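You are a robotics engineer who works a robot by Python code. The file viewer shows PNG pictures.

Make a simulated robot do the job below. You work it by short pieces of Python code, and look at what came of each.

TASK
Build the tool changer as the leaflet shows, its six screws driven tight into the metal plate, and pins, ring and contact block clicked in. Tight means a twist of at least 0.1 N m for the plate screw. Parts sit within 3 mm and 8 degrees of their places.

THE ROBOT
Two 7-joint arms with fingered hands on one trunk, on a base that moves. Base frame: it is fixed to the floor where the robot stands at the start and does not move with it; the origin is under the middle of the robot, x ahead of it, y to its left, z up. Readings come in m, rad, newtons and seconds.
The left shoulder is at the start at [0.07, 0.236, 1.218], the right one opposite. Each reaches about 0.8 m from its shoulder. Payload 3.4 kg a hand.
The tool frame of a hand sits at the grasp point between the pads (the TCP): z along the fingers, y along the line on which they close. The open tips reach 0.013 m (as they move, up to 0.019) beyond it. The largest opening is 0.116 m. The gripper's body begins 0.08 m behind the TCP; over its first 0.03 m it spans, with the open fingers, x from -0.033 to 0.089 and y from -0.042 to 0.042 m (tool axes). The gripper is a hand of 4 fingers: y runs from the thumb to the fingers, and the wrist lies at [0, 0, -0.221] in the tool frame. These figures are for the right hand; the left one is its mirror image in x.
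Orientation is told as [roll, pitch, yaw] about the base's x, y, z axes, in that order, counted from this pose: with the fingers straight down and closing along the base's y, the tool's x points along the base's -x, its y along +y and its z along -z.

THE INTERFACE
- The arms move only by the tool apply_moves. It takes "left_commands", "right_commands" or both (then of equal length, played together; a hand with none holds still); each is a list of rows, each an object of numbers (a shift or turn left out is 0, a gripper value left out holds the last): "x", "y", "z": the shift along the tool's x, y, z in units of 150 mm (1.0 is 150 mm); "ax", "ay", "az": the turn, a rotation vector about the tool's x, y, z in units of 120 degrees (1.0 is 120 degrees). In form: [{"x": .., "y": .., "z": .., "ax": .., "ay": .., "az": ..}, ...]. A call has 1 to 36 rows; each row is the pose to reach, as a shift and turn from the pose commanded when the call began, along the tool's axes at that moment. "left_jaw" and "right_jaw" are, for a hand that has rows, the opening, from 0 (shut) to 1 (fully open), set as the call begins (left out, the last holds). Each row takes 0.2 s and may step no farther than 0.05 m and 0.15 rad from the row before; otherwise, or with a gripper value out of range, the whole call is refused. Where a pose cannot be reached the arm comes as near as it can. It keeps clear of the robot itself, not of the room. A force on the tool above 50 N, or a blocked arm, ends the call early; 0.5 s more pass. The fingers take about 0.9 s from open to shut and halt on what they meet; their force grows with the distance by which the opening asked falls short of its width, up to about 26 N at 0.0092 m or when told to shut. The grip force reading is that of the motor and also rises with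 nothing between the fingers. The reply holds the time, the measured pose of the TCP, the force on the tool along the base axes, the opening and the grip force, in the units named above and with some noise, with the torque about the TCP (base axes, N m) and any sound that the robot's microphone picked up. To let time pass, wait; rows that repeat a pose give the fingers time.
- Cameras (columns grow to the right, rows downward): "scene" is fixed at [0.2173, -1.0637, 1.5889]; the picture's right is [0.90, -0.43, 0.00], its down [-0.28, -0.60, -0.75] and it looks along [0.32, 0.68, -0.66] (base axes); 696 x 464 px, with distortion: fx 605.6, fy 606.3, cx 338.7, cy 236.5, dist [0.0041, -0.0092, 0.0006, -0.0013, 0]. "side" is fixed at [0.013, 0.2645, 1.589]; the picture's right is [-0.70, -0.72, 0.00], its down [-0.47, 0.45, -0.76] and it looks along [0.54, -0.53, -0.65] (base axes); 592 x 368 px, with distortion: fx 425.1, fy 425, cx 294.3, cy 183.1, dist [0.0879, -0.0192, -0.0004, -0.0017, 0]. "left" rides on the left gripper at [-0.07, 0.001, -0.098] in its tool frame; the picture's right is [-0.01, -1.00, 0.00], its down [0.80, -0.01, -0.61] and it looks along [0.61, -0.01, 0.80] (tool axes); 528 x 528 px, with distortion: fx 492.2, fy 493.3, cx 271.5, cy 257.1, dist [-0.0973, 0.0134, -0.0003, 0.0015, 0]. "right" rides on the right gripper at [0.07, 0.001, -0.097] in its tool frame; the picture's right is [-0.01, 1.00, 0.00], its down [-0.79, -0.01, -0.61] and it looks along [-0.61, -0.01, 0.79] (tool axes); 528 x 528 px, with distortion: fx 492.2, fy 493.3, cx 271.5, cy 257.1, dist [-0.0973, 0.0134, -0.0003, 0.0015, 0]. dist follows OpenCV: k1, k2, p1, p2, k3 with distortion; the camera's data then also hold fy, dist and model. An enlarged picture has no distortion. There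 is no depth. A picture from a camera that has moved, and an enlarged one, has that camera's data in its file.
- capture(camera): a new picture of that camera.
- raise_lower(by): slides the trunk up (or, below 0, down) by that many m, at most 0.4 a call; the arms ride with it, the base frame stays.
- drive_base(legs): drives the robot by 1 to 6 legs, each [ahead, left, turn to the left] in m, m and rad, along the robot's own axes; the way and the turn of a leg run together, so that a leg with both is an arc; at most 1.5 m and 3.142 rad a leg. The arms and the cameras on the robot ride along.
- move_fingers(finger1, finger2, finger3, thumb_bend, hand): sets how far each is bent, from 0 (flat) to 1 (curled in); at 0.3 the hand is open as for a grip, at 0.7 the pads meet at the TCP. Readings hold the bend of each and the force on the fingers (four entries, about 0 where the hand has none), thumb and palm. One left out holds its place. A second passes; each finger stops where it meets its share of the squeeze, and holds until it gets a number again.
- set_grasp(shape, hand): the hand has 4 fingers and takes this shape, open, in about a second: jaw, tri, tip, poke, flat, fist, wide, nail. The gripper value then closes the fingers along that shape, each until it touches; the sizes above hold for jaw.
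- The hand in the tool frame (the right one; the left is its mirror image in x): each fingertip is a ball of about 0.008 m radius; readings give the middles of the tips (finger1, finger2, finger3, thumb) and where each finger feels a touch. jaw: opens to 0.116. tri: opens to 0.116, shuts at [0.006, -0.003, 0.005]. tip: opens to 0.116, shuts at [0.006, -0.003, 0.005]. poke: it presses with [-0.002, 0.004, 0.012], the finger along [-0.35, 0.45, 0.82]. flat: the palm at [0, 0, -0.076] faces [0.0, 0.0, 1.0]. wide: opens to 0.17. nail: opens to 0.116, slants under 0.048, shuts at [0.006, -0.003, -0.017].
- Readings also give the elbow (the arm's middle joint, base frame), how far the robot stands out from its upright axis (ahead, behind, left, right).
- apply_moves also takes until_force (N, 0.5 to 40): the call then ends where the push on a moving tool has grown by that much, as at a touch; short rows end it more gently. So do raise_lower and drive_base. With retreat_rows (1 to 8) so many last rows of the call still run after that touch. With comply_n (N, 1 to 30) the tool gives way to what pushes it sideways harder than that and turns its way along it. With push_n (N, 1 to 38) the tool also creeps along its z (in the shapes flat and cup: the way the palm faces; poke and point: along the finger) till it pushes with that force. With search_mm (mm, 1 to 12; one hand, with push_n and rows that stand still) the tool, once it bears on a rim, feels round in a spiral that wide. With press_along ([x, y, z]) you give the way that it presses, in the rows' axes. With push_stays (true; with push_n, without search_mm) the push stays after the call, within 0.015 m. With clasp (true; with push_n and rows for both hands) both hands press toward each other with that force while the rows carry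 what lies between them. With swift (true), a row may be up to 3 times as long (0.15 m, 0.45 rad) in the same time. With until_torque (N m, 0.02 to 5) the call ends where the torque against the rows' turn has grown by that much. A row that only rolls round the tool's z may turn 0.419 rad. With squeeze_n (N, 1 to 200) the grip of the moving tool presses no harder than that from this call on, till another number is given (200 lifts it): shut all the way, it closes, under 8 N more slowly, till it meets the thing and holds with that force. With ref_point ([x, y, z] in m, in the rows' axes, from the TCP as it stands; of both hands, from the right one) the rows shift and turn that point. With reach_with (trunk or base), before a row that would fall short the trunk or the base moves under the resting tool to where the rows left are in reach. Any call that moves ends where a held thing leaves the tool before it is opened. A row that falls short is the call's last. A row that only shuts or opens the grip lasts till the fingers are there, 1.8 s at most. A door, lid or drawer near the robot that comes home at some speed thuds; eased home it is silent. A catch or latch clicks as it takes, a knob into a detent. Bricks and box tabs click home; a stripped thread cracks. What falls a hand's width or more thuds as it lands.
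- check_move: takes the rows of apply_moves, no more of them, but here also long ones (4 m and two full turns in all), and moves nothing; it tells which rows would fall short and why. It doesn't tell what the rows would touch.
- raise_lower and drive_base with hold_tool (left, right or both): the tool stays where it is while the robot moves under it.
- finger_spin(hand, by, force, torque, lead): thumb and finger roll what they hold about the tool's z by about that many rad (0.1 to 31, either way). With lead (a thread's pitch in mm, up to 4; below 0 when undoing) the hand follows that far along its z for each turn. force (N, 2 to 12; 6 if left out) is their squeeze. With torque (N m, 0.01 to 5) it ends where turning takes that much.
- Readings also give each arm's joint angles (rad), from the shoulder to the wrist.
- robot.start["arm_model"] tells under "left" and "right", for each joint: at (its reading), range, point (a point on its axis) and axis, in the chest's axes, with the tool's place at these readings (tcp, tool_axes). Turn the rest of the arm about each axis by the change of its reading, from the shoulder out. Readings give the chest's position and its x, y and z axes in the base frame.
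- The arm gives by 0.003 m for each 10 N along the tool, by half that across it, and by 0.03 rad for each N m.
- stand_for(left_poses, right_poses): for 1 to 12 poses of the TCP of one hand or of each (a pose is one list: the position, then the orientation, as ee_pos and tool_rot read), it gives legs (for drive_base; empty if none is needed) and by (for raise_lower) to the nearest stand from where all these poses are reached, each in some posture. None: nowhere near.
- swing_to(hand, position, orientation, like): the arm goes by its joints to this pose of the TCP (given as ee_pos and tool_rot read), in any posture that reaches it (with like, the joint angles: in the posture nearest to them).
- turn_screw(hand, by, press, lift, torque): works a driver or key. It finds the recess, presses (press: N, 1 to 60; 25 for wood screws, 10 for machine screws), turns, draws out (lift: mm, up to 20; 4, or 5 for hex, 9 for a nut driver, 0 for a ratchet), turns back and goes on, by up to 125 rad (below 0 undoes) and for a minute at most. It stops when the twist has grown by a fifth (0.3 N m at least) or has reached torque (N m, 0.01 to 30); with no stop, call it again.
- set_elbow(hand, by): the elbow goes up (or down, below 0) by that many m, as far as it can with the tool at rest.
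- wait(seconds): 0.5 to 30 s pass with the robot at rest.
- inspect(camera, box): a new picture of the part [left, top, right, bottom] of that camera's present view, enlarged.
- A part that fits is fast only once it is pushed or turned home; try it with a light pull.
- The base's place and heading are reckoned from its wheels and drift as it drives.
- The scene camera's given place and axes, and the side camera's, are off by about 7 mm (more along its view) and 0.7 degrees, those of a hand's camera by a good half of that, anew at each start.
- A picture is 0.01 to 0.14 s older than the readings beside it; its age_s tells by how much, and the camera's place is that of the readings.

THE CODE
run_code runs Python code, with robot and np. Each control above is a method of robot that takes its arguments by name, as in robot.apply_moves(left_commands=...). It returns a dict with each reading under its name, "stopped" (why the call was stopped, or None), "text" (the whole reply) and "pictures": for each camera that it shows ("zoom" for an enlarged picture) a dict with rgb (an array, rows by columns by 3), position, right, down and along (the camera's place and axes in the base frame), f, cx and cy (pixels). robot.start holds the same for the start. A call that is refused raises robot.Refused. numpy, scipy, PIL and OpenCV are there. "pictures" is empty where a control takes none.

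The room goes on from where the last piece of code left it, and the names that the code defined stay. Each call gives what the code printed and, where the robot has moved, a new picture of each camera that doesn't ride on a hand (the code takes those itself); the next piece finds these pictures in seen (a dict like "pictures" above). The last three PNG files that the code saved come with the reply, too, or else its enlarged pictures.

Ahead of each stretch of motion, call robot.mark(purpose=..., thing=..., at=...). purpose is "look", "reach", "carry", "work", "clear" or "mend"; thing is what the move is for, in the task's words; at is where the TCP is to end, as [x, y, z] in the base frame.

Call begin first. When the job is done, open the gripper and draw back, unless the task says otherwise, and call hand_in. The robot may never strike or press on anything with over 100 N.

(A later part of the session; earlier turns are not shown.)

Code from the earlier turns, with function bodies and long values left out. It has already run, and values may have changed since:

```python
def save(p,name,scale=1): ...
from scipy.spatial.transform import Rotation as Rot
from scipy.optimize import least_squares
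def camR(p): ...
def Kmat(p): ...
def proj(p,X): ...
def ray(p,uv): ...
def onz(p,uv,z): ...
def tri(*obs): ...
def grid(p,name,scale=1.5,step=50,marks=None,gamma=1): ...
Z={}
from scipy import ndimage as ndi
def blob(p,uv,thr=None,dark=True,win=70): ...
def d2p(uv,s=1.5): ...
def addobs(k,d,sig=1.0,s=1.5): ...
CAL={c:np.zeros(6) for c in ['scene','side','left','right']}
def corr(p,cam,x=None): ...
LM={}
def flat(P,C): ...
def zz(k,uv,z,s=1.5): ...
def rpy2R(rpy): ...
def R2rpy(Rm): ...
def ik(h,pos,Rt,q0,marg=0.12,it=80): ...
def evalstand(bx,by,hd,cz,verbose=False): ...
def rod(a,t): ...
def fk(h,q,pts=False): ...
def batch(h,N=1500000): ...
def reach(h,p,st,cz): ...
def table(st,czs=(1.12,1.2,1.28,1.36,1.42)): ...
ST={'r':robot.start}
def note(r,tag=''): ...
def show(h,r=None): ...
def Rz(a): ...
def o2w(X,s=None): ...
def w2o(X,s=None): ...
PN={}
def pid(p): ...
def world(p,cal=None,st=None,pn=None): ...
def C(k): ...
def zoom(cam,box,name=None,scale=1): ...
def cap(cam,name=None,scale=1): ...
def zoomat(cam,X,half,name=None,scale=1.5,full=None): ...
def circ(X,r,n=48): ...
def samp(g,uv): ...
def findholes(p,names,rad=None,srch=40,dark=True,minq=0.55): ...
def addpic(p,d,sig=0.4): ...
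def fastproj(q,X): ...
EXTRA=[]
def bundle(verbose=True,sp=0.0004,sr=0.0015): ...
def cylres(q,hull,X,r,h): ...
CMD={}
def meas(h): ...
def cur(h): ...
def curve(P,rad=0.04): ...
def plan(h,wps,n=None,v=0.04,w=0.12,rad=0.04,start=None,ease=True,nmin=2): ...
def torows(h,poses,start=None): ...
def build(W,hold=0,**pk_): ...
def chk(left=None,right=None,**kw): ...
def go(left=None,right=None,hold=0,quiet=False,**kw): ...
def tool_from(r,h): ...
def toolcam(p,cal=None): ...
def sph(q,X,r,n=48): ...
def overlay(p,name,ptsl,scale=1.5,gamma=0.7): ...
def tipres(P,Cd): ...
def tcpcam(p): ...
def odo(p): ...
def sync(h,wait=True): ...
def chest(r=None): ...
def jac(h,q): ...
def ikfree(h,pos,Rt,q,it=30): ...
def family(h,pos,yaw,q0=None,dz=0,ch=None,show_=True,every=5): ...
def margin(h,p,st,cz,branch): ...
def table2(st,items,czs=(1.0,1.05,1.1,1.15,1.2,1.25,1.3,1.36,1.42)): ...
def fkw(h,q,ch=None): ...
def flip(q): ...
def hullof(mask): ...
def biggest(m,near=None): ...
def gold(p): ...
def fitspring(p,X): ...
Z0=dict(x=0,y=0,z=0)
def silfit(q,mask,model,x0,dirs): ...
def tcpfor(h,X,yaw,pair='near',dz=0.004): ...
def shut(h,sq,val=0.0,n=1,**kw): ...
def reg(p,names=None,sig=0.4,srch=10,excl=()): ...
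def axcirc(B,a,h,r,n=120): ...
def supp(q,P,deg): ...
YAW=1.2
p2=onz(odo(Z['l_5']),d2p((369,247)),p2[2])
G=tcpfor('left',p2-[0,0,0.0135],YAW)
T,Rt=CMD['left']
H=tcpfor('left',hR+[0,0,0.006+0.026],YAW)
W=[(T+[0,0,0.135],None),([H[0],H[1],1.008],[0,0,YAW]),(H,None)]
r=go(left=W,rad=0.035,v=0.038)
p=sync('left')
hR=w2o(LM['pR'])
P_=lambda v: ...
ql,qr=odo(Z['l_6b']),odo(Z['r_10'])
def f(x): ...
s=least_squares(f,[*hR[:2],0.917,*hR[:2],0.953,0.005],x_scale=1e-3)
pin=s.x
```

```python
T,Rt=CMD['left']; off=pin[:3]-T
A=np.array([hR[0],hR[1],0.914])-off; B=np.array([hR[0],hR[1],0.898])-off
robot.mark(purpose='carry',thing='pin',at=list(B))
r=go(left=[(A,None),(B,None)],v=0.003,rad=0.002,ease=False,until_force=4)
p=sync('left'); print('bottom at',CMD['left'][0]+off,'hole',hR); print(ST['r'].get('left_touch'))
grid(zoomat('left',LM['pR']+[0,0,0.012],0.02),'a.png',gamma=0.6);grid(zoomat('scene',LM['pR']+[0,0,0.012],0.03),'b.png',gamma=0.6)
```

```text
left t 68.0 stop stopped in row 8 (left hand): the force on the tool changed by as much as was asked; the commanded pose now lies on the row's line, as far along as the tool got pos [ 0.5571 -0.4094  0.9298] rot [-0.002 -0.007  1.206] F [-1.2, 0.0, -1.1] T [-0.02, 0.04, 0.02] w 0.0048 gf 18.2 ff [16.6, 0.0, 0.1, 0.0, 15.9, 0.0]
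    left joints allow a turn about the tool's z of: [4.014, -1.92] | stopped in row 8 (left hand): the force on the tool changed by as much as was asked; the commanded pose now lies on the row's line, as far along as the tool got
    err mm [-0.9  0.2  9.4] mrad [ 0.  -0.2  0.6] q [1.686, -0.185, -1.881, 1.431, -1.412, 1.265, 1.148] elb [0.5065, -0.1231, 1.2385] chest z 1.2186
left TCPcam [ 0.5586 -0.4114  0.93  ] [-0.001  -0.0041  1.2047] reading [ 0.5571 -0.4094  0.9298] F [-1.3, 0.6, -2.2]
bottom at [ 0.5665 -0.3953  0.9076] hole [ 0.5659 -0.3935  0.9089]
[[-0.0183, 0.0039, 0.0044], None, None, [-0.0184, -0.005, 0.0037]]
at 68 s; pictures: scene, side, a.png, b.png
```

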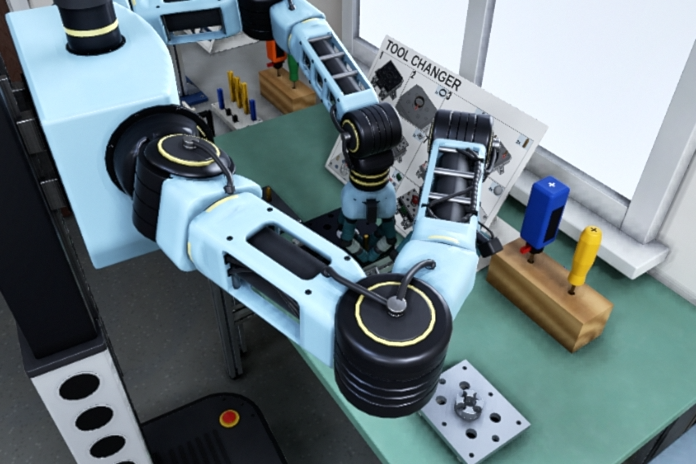

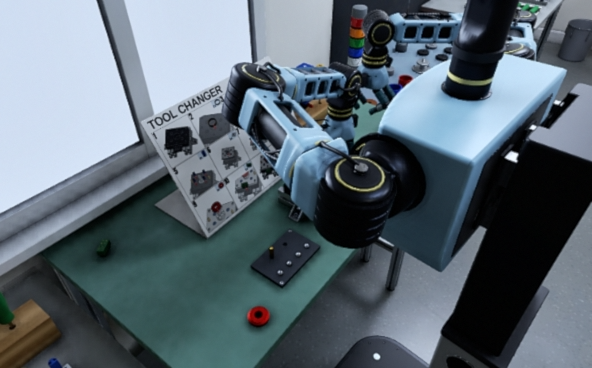

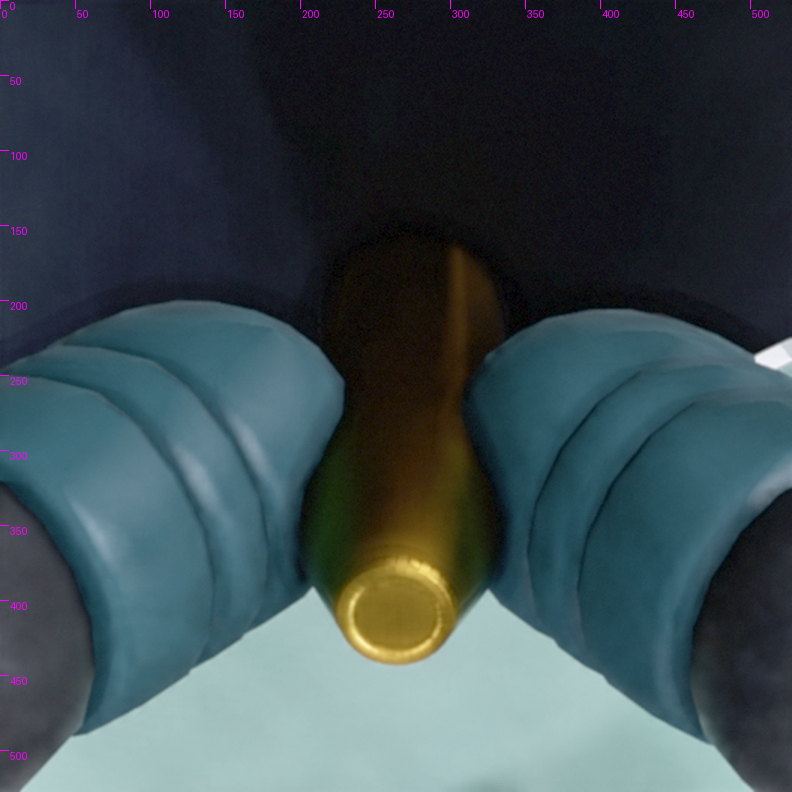

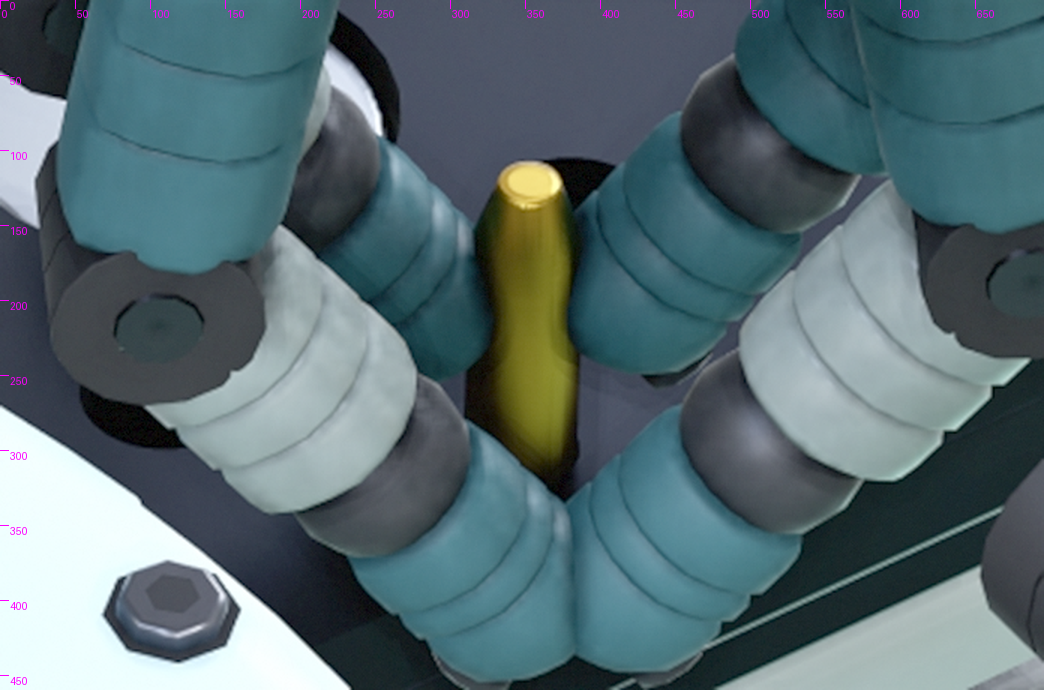

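```python
robot.mark(purpose='work',thing='pin',at=list(CMD['left'][0]-[0,0,0.008]))
r=note(robot.apply_moves(left_commands=[Z0]*8,push_n=15),'push'); show('left'); print(r.get('left_touch'))
p=sync('left',False); print('bottom at',CMD['left'][0]+off,'hole',hR)
Z['l_7']=zoomat('left',LM['pR']+[0,0,0.012],0.02); Z['sc_10']=zoomat('scene',LM['pR']+[0,0,0.012],0.03)
grid(Z['l_7'],'a.png',gamma=0.6);grid(Z['sc_10'],'b.png',gamma=0.6)
```

```text
left t 70.3 stop None pos [ 0.5582 -0.4105  0.9249] rot [-0.004 -0.011  1.207] F [0.3, 0.5, 10.3] T [0.18, -0.05, 0.03] w 0.0049 gf 18.6 ff [19.4, 0.0, 0.0, 0.1, 19.3, 0.0]
    left joints allow a turn about the tool's z of: [4.014, -1.92]
[[-0.0178, 0.0042, 0.0035], None, None, [-0.0191, -0.0063, 0.0038]]
left TCPcam [ 0.5585 -0.411   0.9243] [-0.005  -0.009   1.2053] reading [ 0.5582 -0.4105  0.9249] F [0.3, 0.5, 10.3]
bottom at [ 0.5663 -0.3949  0.9019] hole [ 0.5659 -0.3935  0.9089]
at 70 s; pictures: scene, side, a.png, b.png
```

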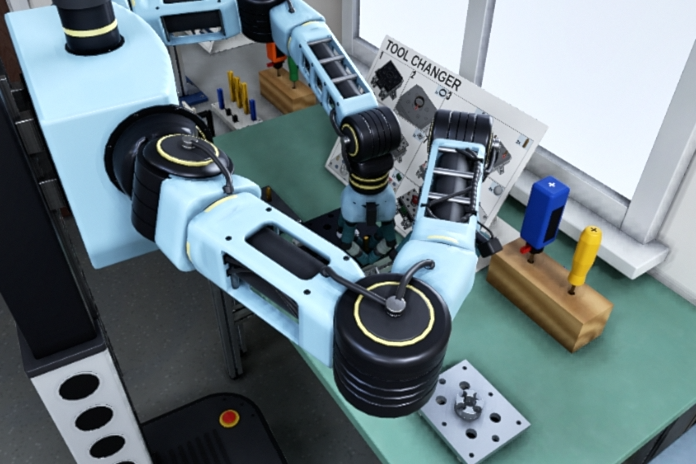

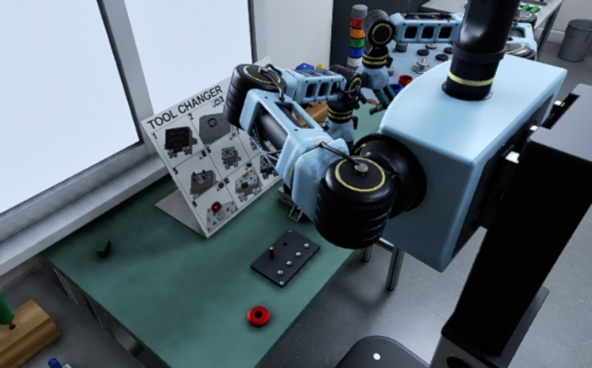

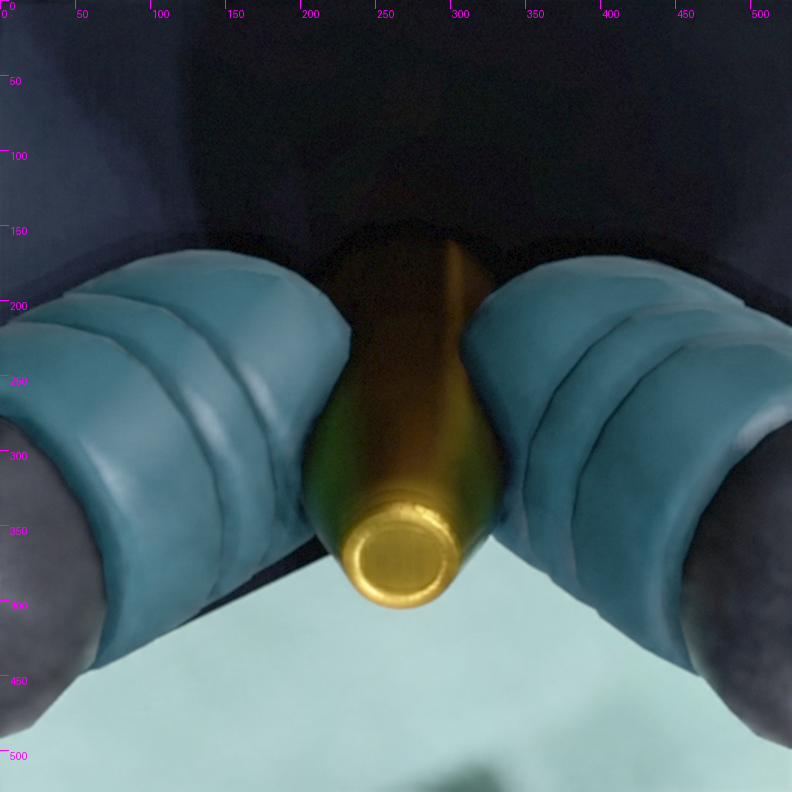

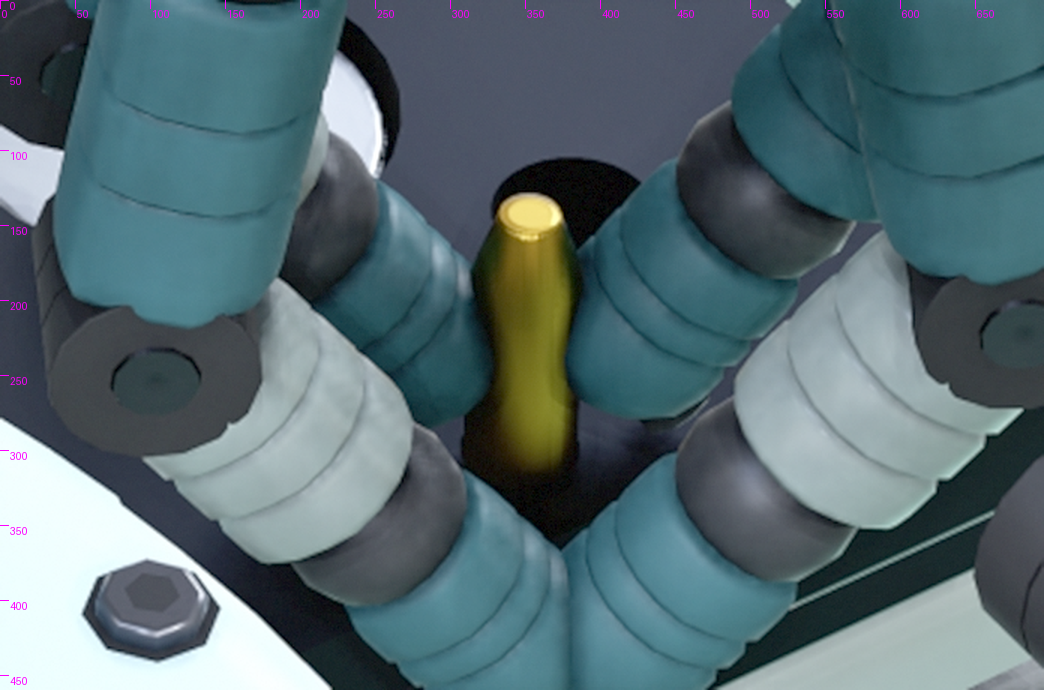

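```python
print('pin top',tri((odo(Z['l_7']),d2p((402,558))),(odo(Z['sc_10']),d2p((531,214)))))
r=note(robot.apply_moves(left_commands=[Z0]*8,push_n=25,squeeze_n=200),'push'); show('left'); print(r.get('left_touch')); print([k for k in r if not k.startswith(('left_','right_'))])
p=sync('left',False); print('bottom at',CMD['left'][0]+off,'hole',hR)
Z['l_7']=zoomat('left',LM['pR']+[0,0,0.012],0.02); Z['sc_10']=zoomat('scene',LM['pR']+[0,0,0.012],0.03)
grid(Z['l_7'],'a.png',gamma=0.6);grid(Z['sc_10'],'b.png',gamma=0.6)
```

```text
pin top (array([ 0.5663, -0.3937,  0.936 ]), [0.11, 0.11])
left t 72.1 stop None pos [ 0.5571 -0.4092  0.9203] rot [-0.003 -0.017  1.207] F [-1.0, 0.9, 24.1] T [0.43, -0.1, 0.01] w 0.0067 gf 26.8 ff [37.6, 0.0, 0.0, 0.0, 30.7, 0.1]
    left joints allow a turn about the tool's z of: [4.014, -1.92] | heard: snap
[[-0.018, 0.0042, 0.0049], None, None, [-0.0191, -0.0067, 0.0026]]
['stopped', 'text', 't', "left joints allow a turn about the tool's z of", 'trunk travel left (down, up)', 'robot x, y, heading', 'stands out', 'chest position', 'chest axes', 'heard', 'pictures']
left TCPcam [ 0.5571 -0.4112  0.9186] [-0.005  -0.0153  1.2052] reading [ 0.5571 -0.4092  0.9203] F [-1.0, 0.9, 24.1]
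bottom at [ 0.565  -0.3951  0.8962] hole [ 0.5659 -0.3935  0.9089]
at 72 s; pictures: scene, side, a.png, b.png
```

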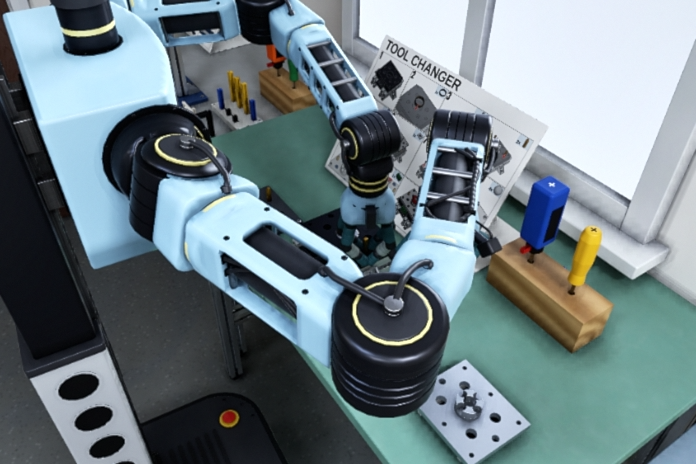

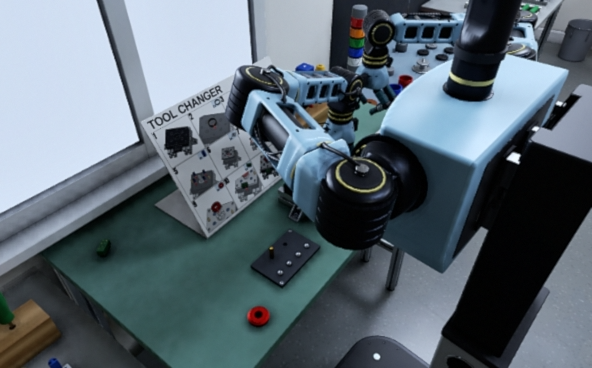

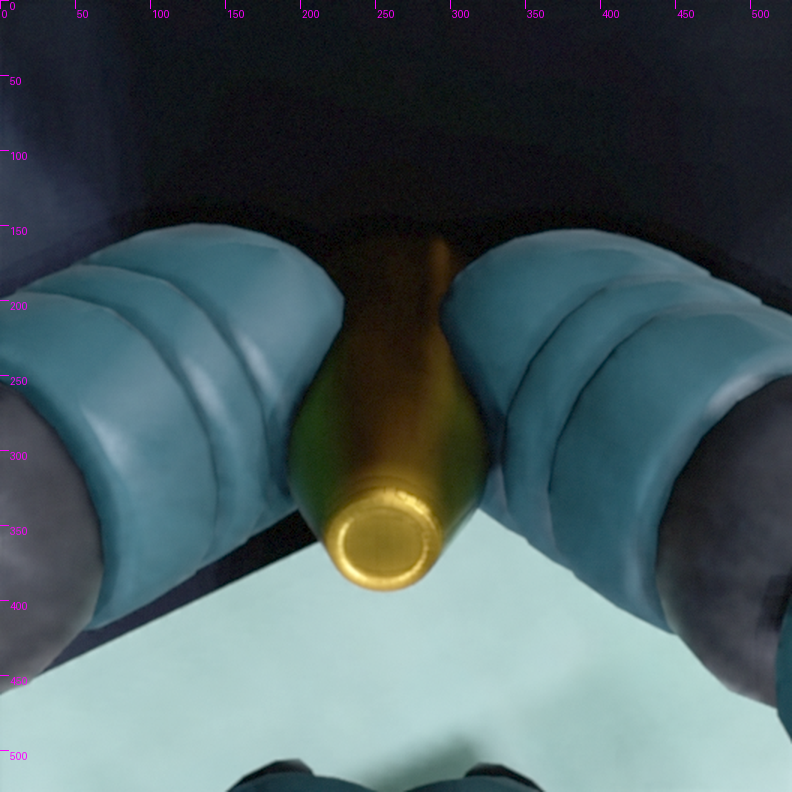

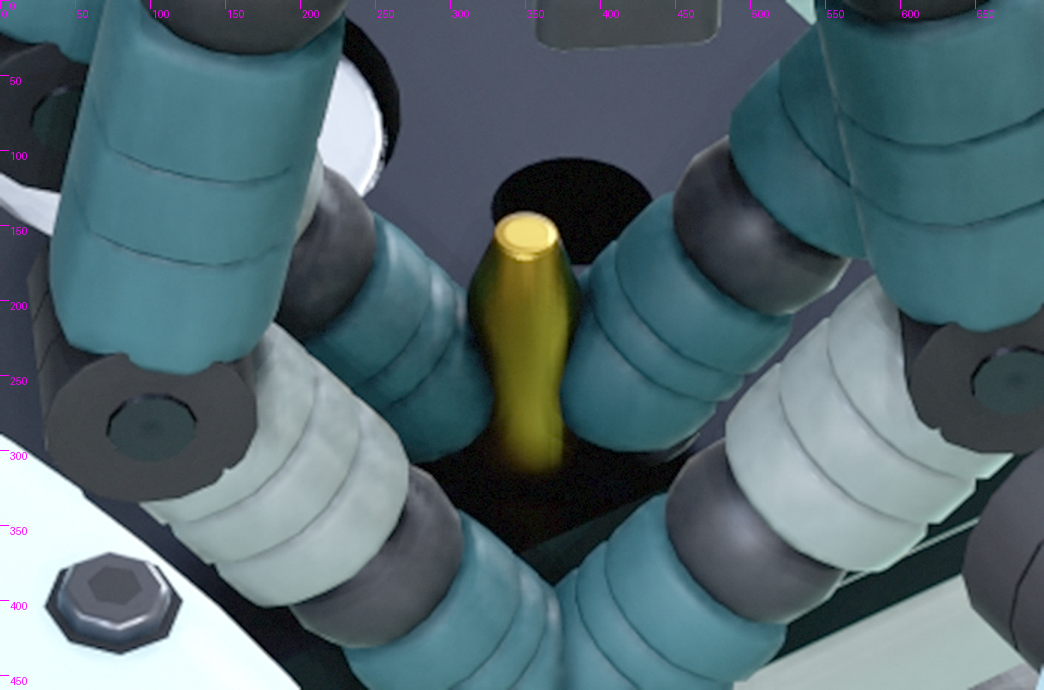

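```python
pinR=tri((odo(Z['l_7']),d2p((384,540))),(odo(Z['sc_10']),d2p((526,233)))); print('pin top',pinR)
p=sync('left'); show('left')
```

```text
pin top (array([ 0.5656, -0.3936,  0.934 ]), [0.19, 0.19])
left TCPcam [ 0.5571 -0.4112  0.9187] [-0.0048 -0.0154  1.2052] reading [ 0.5571 -0.4092  0.9203] F [-0.6, 1.1, 23.4]
left t 72.6 stop None pos [ 0.5571 -0.4092  0.9203] rot [-0.003 -0.017  1.207] F [-0.6, 1.1, 23.4] T [0.43, -0.1, 0.04] w 0.0067 gf 26.2 ff [37.5, 0.0, 0.1, 0.0, 30.7, 0.0]
at 73 s; pictures: scene, side
```

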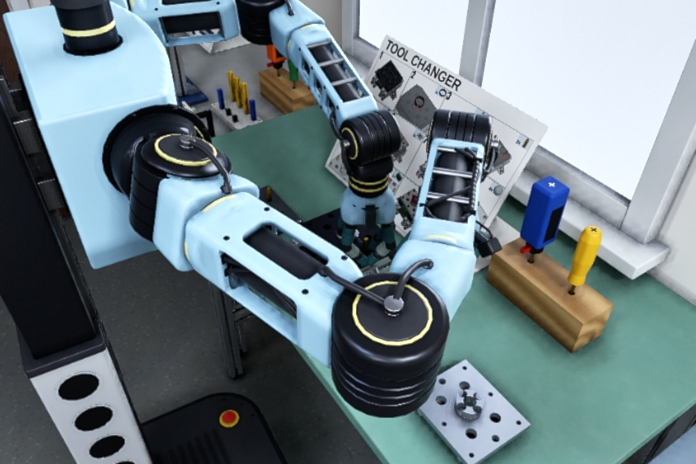

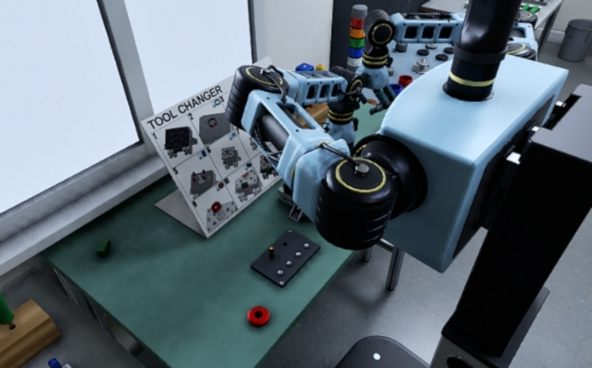

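```python
def rel(h,dz_list,**kw):
    """rows straight along the tool's z, in metres (positive = deeper)"""
    r=note(robot.apply_moves(**{h+'_commands':[dict(z=float(d)/0.15) for d in dz_list]},**kw),'rel'); CMD[h]=None; show(h); return r
r=rel('left',[-0.003,-0.006,-0.008,-0.009,-0.009,-0.009]); sync('left',False); print(r.get('left_touch'))
```

```text
left t 73.9 stop None pos [ 0.5581 -0.4098  0.9221] rot [-0.003 -0.009  1.207] F [-1.6, 1.5, 3.0] T [0.06, 0.04, 0.05] w 0.0064 gf 26.5 ff [27.5, 0.1, 0.1, 0.0, 25.2, 0.1]
    left joints allow a turn about the tool's z of: [4.014, -1.92]
left TCPcam [ 0.5573 -0.4104  0.9208] [-0.0034 -0.0076  1.2073] reading [ 0.5581 -0.4098  0.9221] F [-1.6, 1.5, 3.0]
[[-0.0179, 0.004, 0.004], None, None, [-0.0196, -0.0057, 0.003]]
at 74 s; pictures: scene, side
```

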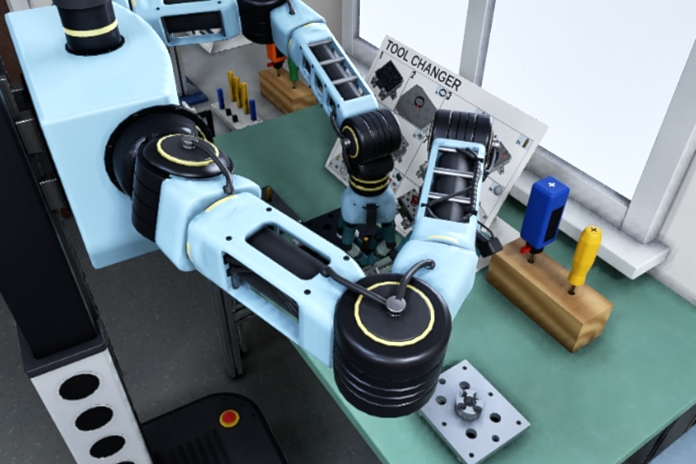

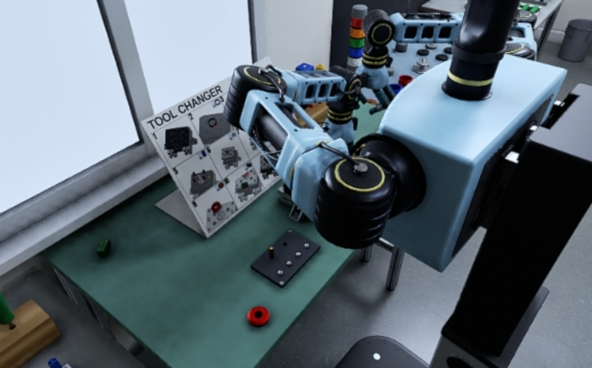

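```python
r=rel('left',[-0.002,-0.0035,-0.0035,-0.0035]); sync('left',False)
Z['sc_10']=zoomat('scene',LM['pR']+[0,0,0.012],0.03); grid(Z['sc_10'],'b.png',gamma=0.6)
```

```text
left t 74.8 stop None pos [ 0.5582 -0.4095  0.9212] rot [ 0.    -0.005  1.205] F [-1.2, 0.4, -3.1] T [-0.04, 0.09, 0.04] w 0.0064 gf 25.8 ff [25.3, 0.0, 0.0, 0.1, 23.0, 0.0]
    left joints allow a turn about the tool's z of: [4.014, -1.92]
left TCPcam [ 0.5586 -0.4095  0.9214] [-0.0002 -0.0048  1.2057] reading [ 0.5582 -0.4095  0.9212] F [-1.2, 0.4, -3.1]
at 75 s; pictures: scene, side, b.png
```

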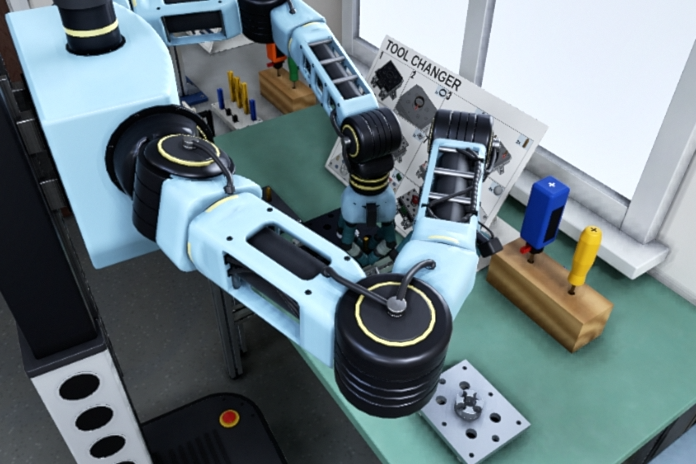

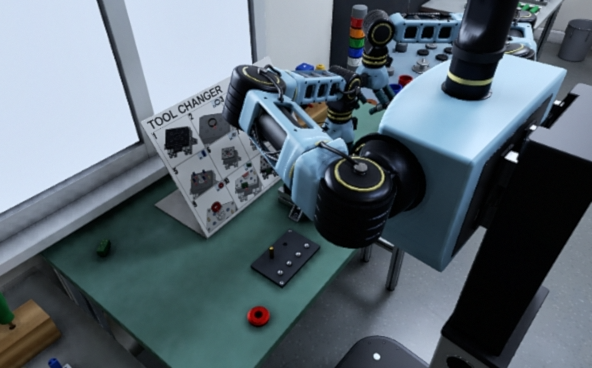

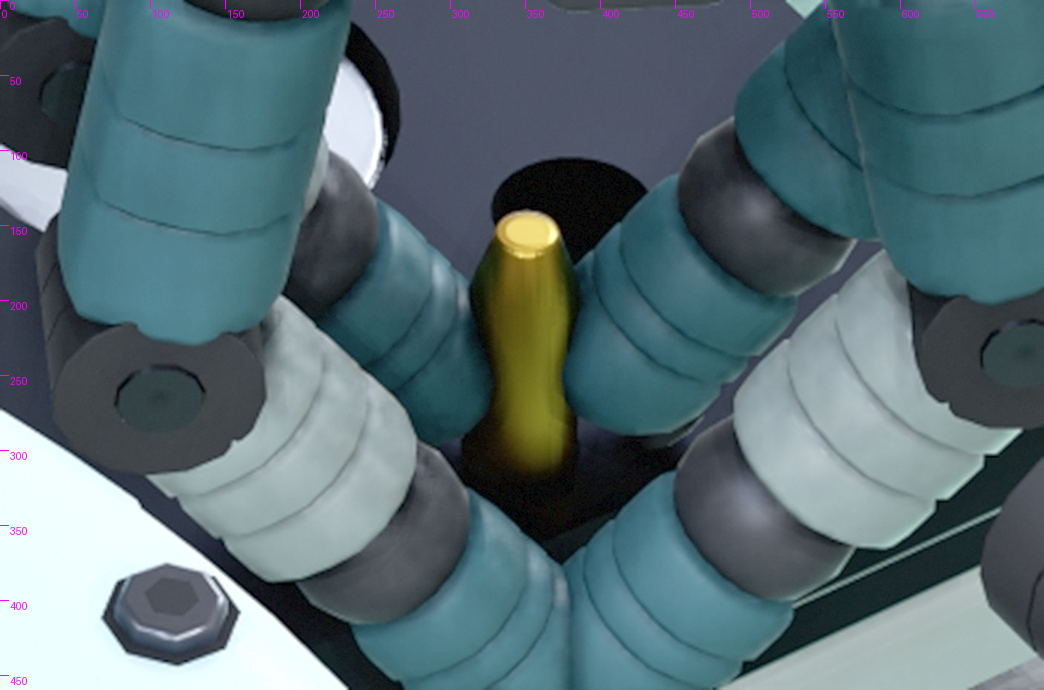

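```python
EXTRA[:]=[tipres,lambda P,Cd:np.array([(np.mean([P[n][2] for n in ['tbFR','tbFL','wFLb','wFRb']])-0.8392)/0.0004])]
bundle(sp=0.0006)
T,Rt=CMD['left']
robot.mark(purpose='clear',thing='pin',at=list(T+[0,0,0.06]))
r=note(robot.apply_moves(left_commands=[Z0],left_jaw=0.2),'open'); show('left')
p1=w2o(LM['pin1']); print(p1); YAW=-1.0
G=tcpfor('left',p1-[0,0,0.0115],YAW)
W=[(T+[0,0,0.075],None),(G+[0,0,0.12],[0,0,YAW]),(G+[0,0,0.022],None)]
chk(left=W+[(G,None)],w=0.135)
```

```text
scene [-4.0375 -4.6445 -6.6095 -7.5446  4.0977  3.6114] sd [1.5 1.2 1.2 1.1 1.4 1.3]
side [-2.0674 -2.3834 -5.2717 -4.6891  1.5479 -2.1552] sd [1.5 1.4 1.3 1.2 1.5 1.3]
left [ 5.5086 -2.8757 -1.5169  2.396  -5.6613 -0.6803] sd [0.3 0.4 0.6 1.5 1.5 1.3]
right [-1.3216 -3.9404 -9.7584  1.9397  0.1085  0.9286] sd [0.3 0.3 0.5 1.  1.1 1.1]
stand {1: array([ 0.0069, -0.0051,  0.0003])} centre(odom) [ 0.5582 -0.3398  0.9078]
pose noise rms [0.4327 0.3759 0.3316 0.5435 0.6844 0.4757]
bad []
left t 76.3 stop None pos [ 0.5582 -0.4097  0.9212] rot [-0.002 -0.009  1.203] F [-0.1, 0.5, -0.4] T [0.01, 0.04, 0.03] w 0.0229 gf 0.0 ff [0.1, 0.0, 0.0, 0.1, 0.0, 0.0]
    left joints allow a turn about the tool's z of: [4.014, -1.92]
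[ 0.4888 -0.1228  0.8794]
24 rows: every row is in reach
left fingertips at the last pose, as now bent (base frame): [[0.505, -0.113, 0.869], [0.485, -0.081, 0.869], [0.453, -0.101, 0.868], [0.473, -0.132, 0.87]]
at 76 s; pictures: scene, side
```

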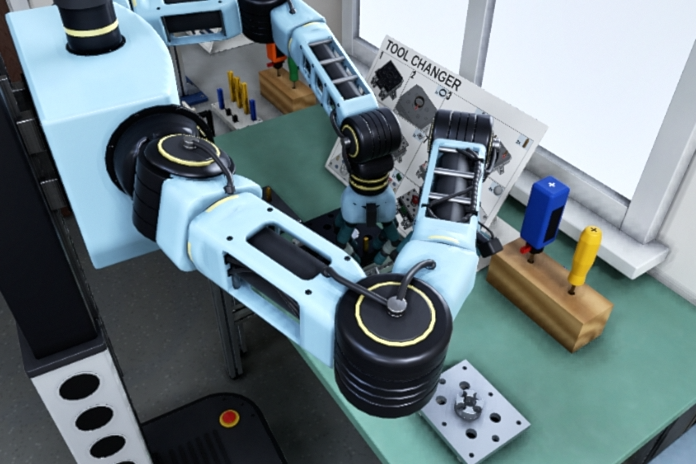

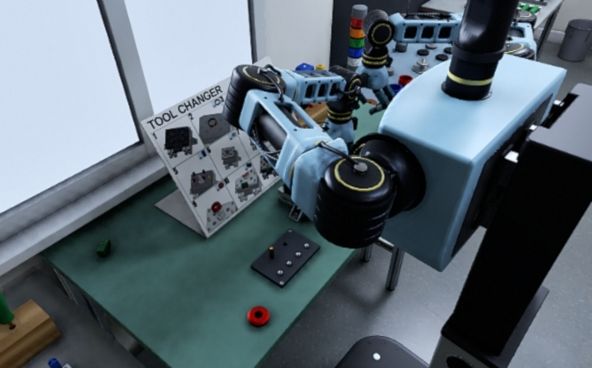

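```python
robot.mark(purpose='reach',thing='pin',at=list(G))
r=go(left=W,w=0.135,rad=0.035)
p=sync('left'); grid(p,'a.png',gamma=0.8); Z['l_8']=p
def pintop(p,X):
    q=C(p); c=proj(q,X)[0]; rp=np.linalg.norm(proj(q,circ(X,0.003))-c,axis=1).max(); a=p['rgb'].astype(float); H,W_=a.shape[:2]
    m=(np.hypot(*(np.mgrid[:H,:W_]-c[::-1][:,None,None]))<2.2*rp); g=(a[...,0]+a[...,1])/2-a[...,2]*0.6
    m=ndi.binary_fill_holes(biggest(m&(g>0.68*g[m].max()))); hull=hullof(m); return (hull.min(0)+hull.max(0))/2
uv=pintop(p,LM['pin1']); print(uv*1.5, onz(odo(p),uv,p1[2]))
Z['sc_11']=zoomat('scene',LM['c']+[0,0,0.02],0.06); grid(Z['sc_11'],'b.png',gamma=0.7)
```

```text
left t 81.5 stop None pos [ 0.4793 -0.1068  0.8966] rot [ 0.003  0.001 -1.003] F [-0.7, -0.4, -0.3] T [0.02, -0.04, 0.01] w 0.0236 gf 0.2 ff [0.0, 0.0, 0.0, 0.0, 0.0, 0.0]
    left joints allow a turn about the tool's z of: [1.92, -4.189]
    err mm [0.7 0.  2.7] mrad [ 2.5 -2.  -3. ] q [1.641, 1.028, -2.047, 2.419, -1.871, 1.272, -1.206] elb [0.3919, 0.169, 1.215] chest z 1.2166
left TCPcam [ 0.4783 -0.1054  0.8945] [ 0.002   0.0006 -1.0034] reading [ 0.4793 -0.1069  0.8967] F [-0.1, -0.6, -0.3]
[380.25 213.75] [ 0.4894 -0.1249  0.8794]
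at 82 s; pictures: scene, side, a.png, b.png
```

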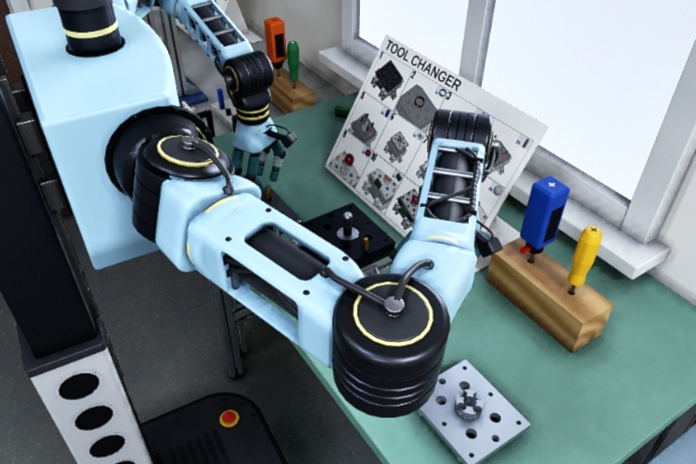

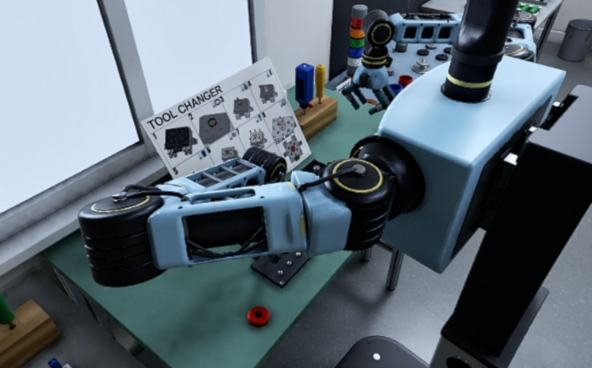

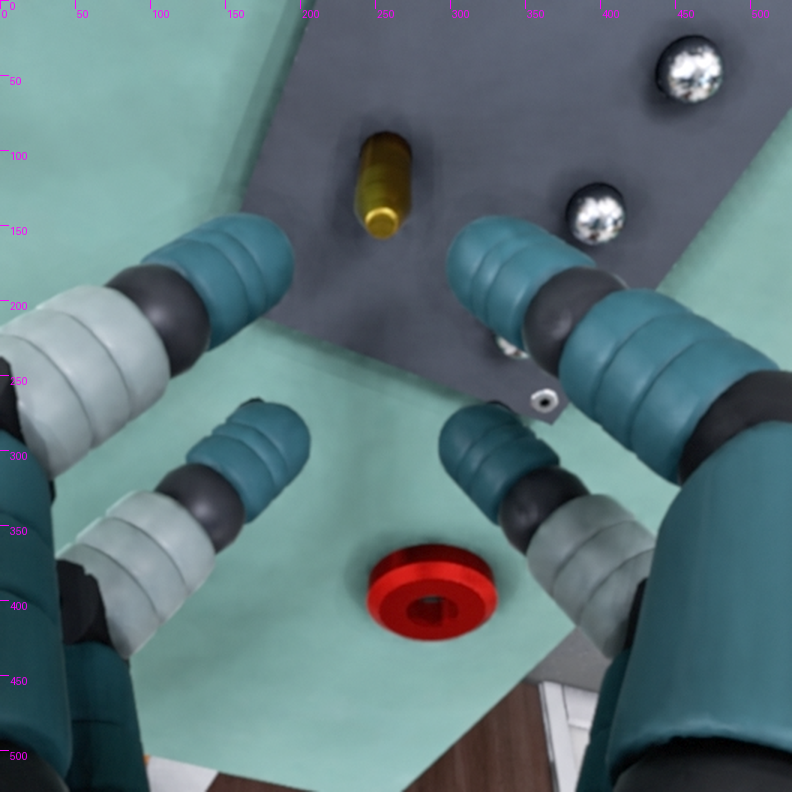

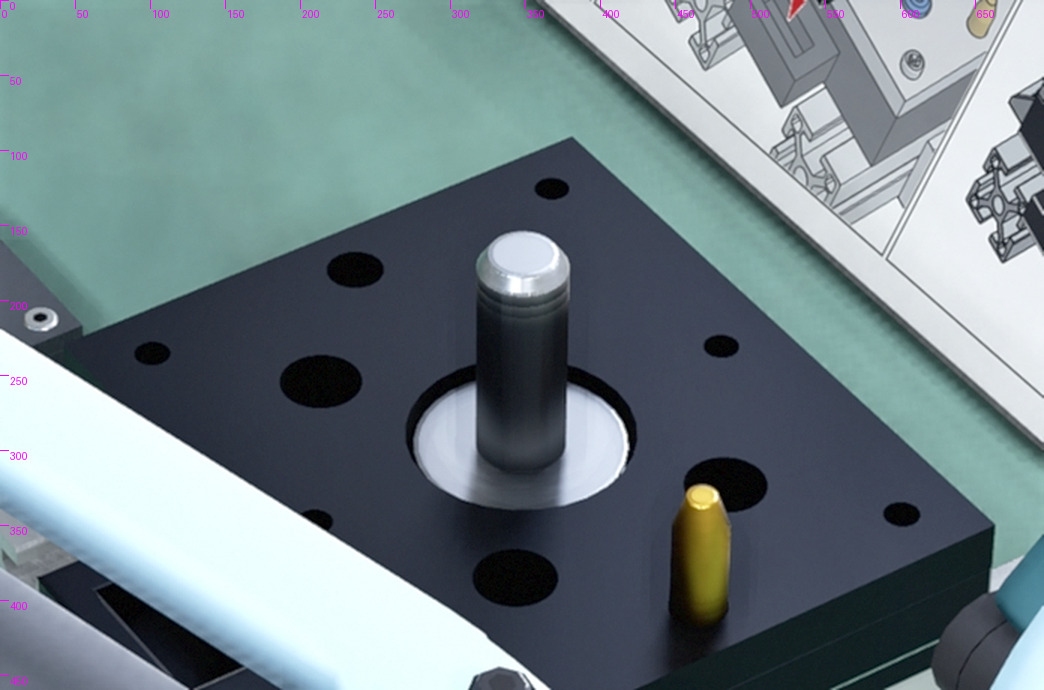

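```python
addobs('l_8',dict(pin1=(382,223),ball3=(689,69),ball2=(596,213),qFL=(544,401),ring=(432,610)),sig=0.5)
bundle(sp=0.0006)
def truetcp(p):
    q=corr(p,p['cam'],np.zeros(6)); pn=PN.get(pid(p))
    if pn is not None:
        q=corr(corr(p,p['cam']),p['cam'],pn); x=CAL[p['cam']]
        R1=camR(q); Rn=Rot.from_rotvec(x[3:]).as_matrix().T@R1; q=dict(q); q['position']=q['position']-Rn.T@x[:3]; q['right'],q['down'],q['along']=Rn
    return tcpcam(q)
CMD['left']=truetcp(Z['l_8']); print(CMD['left'][0])
p1=onz(odo(Z['l_8']),d2p((382,223)),w2o(LM['pin1'])[2]); print(p1,w2o(LM['pin1']))
G=tcpfor('left',p1-[0,0,0.012],YAW)
r=go(left=[(G,[0,0,YAW])],v=0.012)
p=sync('left'); T,Rt=CMD['left']; print('pin in tool',Rt.T@(p1-T)); grid(p,'a.png')
```

```text
scene [-4.0964 -4.704  -6.337  -7.3413  4.128   4.0217] sd [1.5 1.1 1.1 1.1 1.4 1.2]
side [-1.7679 -2.0205 -5.0595 -4.9036  1.6872 -1.8109] sd [1.4 1.3 1.2 1.2 1.4 1.3]
left [ 5.3213 -2.7456 -1.2213  2.2557 -6.4714 -1.0189] sd [0.3 0.4 0.5 1.4 1.3 1.2]
right [-1.3411 -4.0031 -9.6944  1.8305  0.0623  1.3053] sd [0.3 0.3 0.5 1.  1.1 1. ]
stand {1: array([ 0.0068, -0.005 ,  0.0003])} centre(odom) [ 0.5581 -0.3399  0.9077]
pose noise rms [0.4064 0.3769 0.3331 0.5441 0.6581 0.5295]
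bad []
[ 0.4785 -0.1051  0.8948]
[ 0.4885 -0.123   0.8792] [ 0.4886 -0.123   0.8792]
left t 83.1 stop None pos [ 0.4782 -0.1075  0.8725] rot [ 0.003  0.001 -1.003] F [-0.7, -0.5, 0.2] T [0.01, -0.02, 0.01] w 0.0236 gf 0.1 ff [0.1, 0.0, 0.0, 0.0, 0.1, 0.0]
    left joints allow a turn about the tool's z of: [1.92, -4.189]
    err mm [ 0.  -0.5  1.3] mrad [ 2.5 -2.  -3. ] q [1.583, 0.997, -2.075, 2.384, -1.943, 1.234, -1.185] elb [0.3975, 0.164, 1.2024] chest z 1.2166
left TCPcam [ 0.4769 -0.1079  0.8727] [-0.0011  0.0007 -1.0018] reading [ 0.4781 -0.1074  0.8724] F [0.2, -0.2, 0.2]
pin in tool [-0.019   0.0016 -0.0066]
at 84 s; pictures: scene, side, a.png
```

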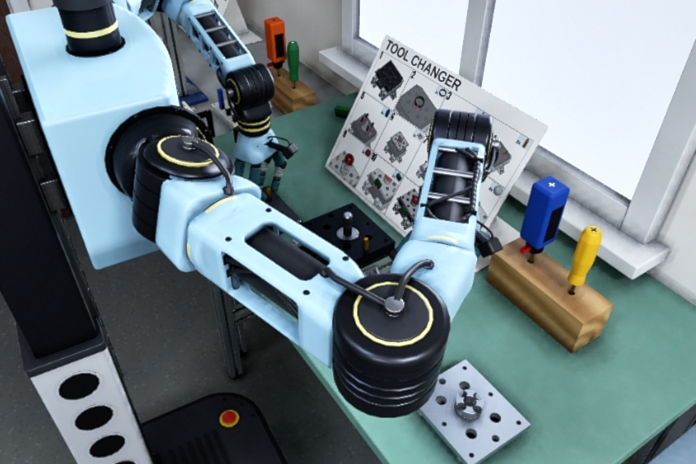

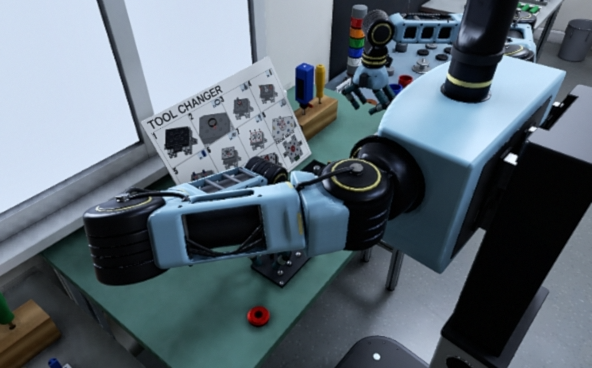

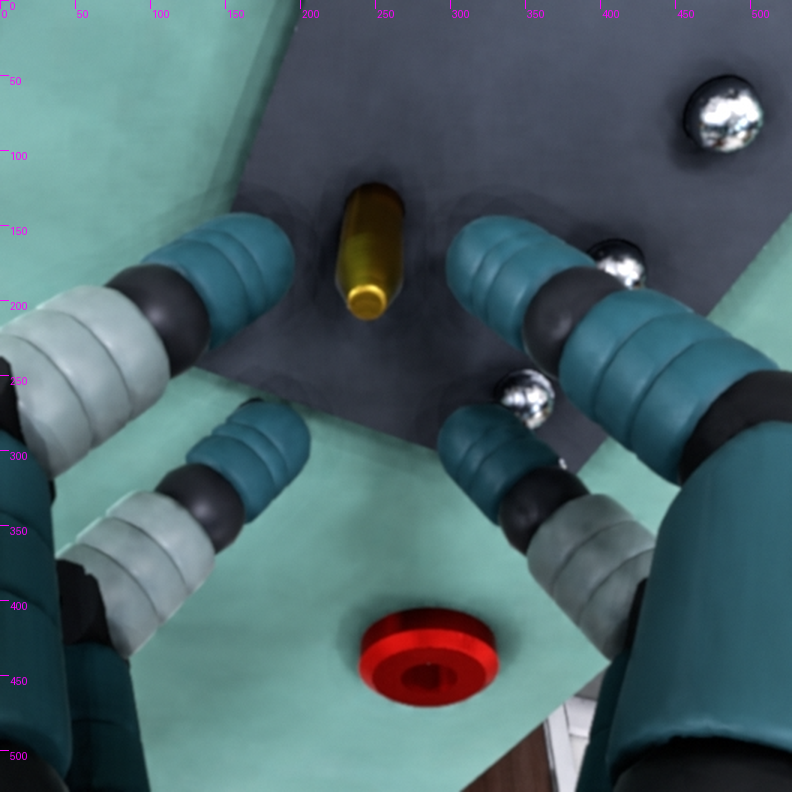

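```python
CMD['left']=(G,rpy2R([0,0,YAW]))
r=shut('left',18,n=3)
if min(r['left_finger forces'][0],r['left_finger forces'][4])<8: r=note(robot.wait(seconds=0.5)); show('left')
assert min(r['left_finger forces'][0],r['left_finger forces'][4])>8
T,Rt=CMD['left']; hL=w2o(LM['pL']); H=tcpfor('left',hL+[0,0,0.006+0.024],YAW); print(H)
W=[(T+[0,0,0.095],None),([H[0],H[1],0.968],[0,0,YAW]),(H,None)]
chk(left=W+[(H-[0,0,0.025],None)])
robot.mark(purpose='carry',thing='pin',at=list(H))
r=go(left=[(T+[0,0,0.016],None)],v=0.006,ease=False)
r=go(left=W,rad=0.03,v=0.035)
Tc=CMD['left']; p=sync('left'); grid(p,'a.png',gamma=0.7); Z['l_9']=p
Z['r_11']=zoomat('right',LM['pL']+[0,0,0.015],0.035); grid(Z['r_11'],'b.png',gamma=0.6)
Z['sc_12']=zoomat('scene',LM['pL']+[0,0,0.015],0.035); grid(Z['sc_12'],'c.png',gamma=0.6)
Z['l_9b']=zoomat('left',LM['pL']+[0,0,0.018],0.02)
```

```text
left t 85.4 stop None pos [ 0.4781 -0.1072  0.8723] rot [ 0.001  0.    -1.003] F [0.7, 0.6, 0.1] T [0.04, 0.0, 0.02] w 0.0053 gf 17.6 ff [16.3, 0.0, 0.0, 0.0, 16.1, 0.0]
    left joints allow a turn about the tool's z of: [1.92, -4.189]
   tips [[-0.0195, 0.0103, 0.0041], [0.0191, 0.0041, 0.0039], [0.0189, -0.0063, 0.0039], [-0.0186, -0.01, 0.0029]] touch [[-0.0191, 0.0045, 0.0036], None, None, [-0.0186, -0.0052, 0.0032]]
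[ 0.5401 -0.2704  0.9417]
10 rows: every row is in reach
left fingertips at the last pose, as now bent (base frame): [[0.559, -0.282, 0.914], [0.534, -0.254, 0.914], [0.525, -0.259, 0.914], [0.542, -0.292, 0.915]]
left t 86.6 stop None pos [ 0.4786 -0.1083  0.8872] rot [ 0.001  0.    -1.003] F [-0.1, 0.3, 0.0] T [0.0, 0.03, 0.02] w 0.0053 gf 17.7 ff [16.1, 0.0, 0.0, 0.1, 16.1, 0.1]
    left joints allow a turn about the tool's z of: [1.92, -4.189]
    err mm [ 0.4 -1.3 -0. ] mrad [ 0.5 -0.8 -3. ] q [1.613, 1.011, -2.068, 2.402, -1.911, 1.248, -1.19] elb [0.3959, 0.1692, 1.2164] chest z 1.2205
left t 89.2 stop None pos [ 0.5406 -0.2709  0.9427] rot [ 0.002 -0.001 -1.003] F [0.2, 0.7, 0.5] T [0.03, 0.01, 0.01] w 0.0047 gf 8.3 ff [8.4, 0.0, 0.0, 0.1, 8.3, 0.1]
    left joints allow a turn about the tool's z of: [1.92, -4.014]
    err mm [ 0.5 -0.5  1. ] mrad [ 0.2 -2.2 -3. ] q [1.677, 0.351, -1.831, 1.976, -1.569, 1.326, -1.021] elb [0.5046, 0.0216, 1.2384] chest z 1.2173
left TCPcam [ 0.539  -0.2716  0.9406] [ 0.0005  0.0022 -1.0032] reading [ 0.5406 -0.2708  0.9426] F [-0.1, -0.6, 0.1]
at 90 s; pictures: scene, side, a.png, b.png, c.png
```

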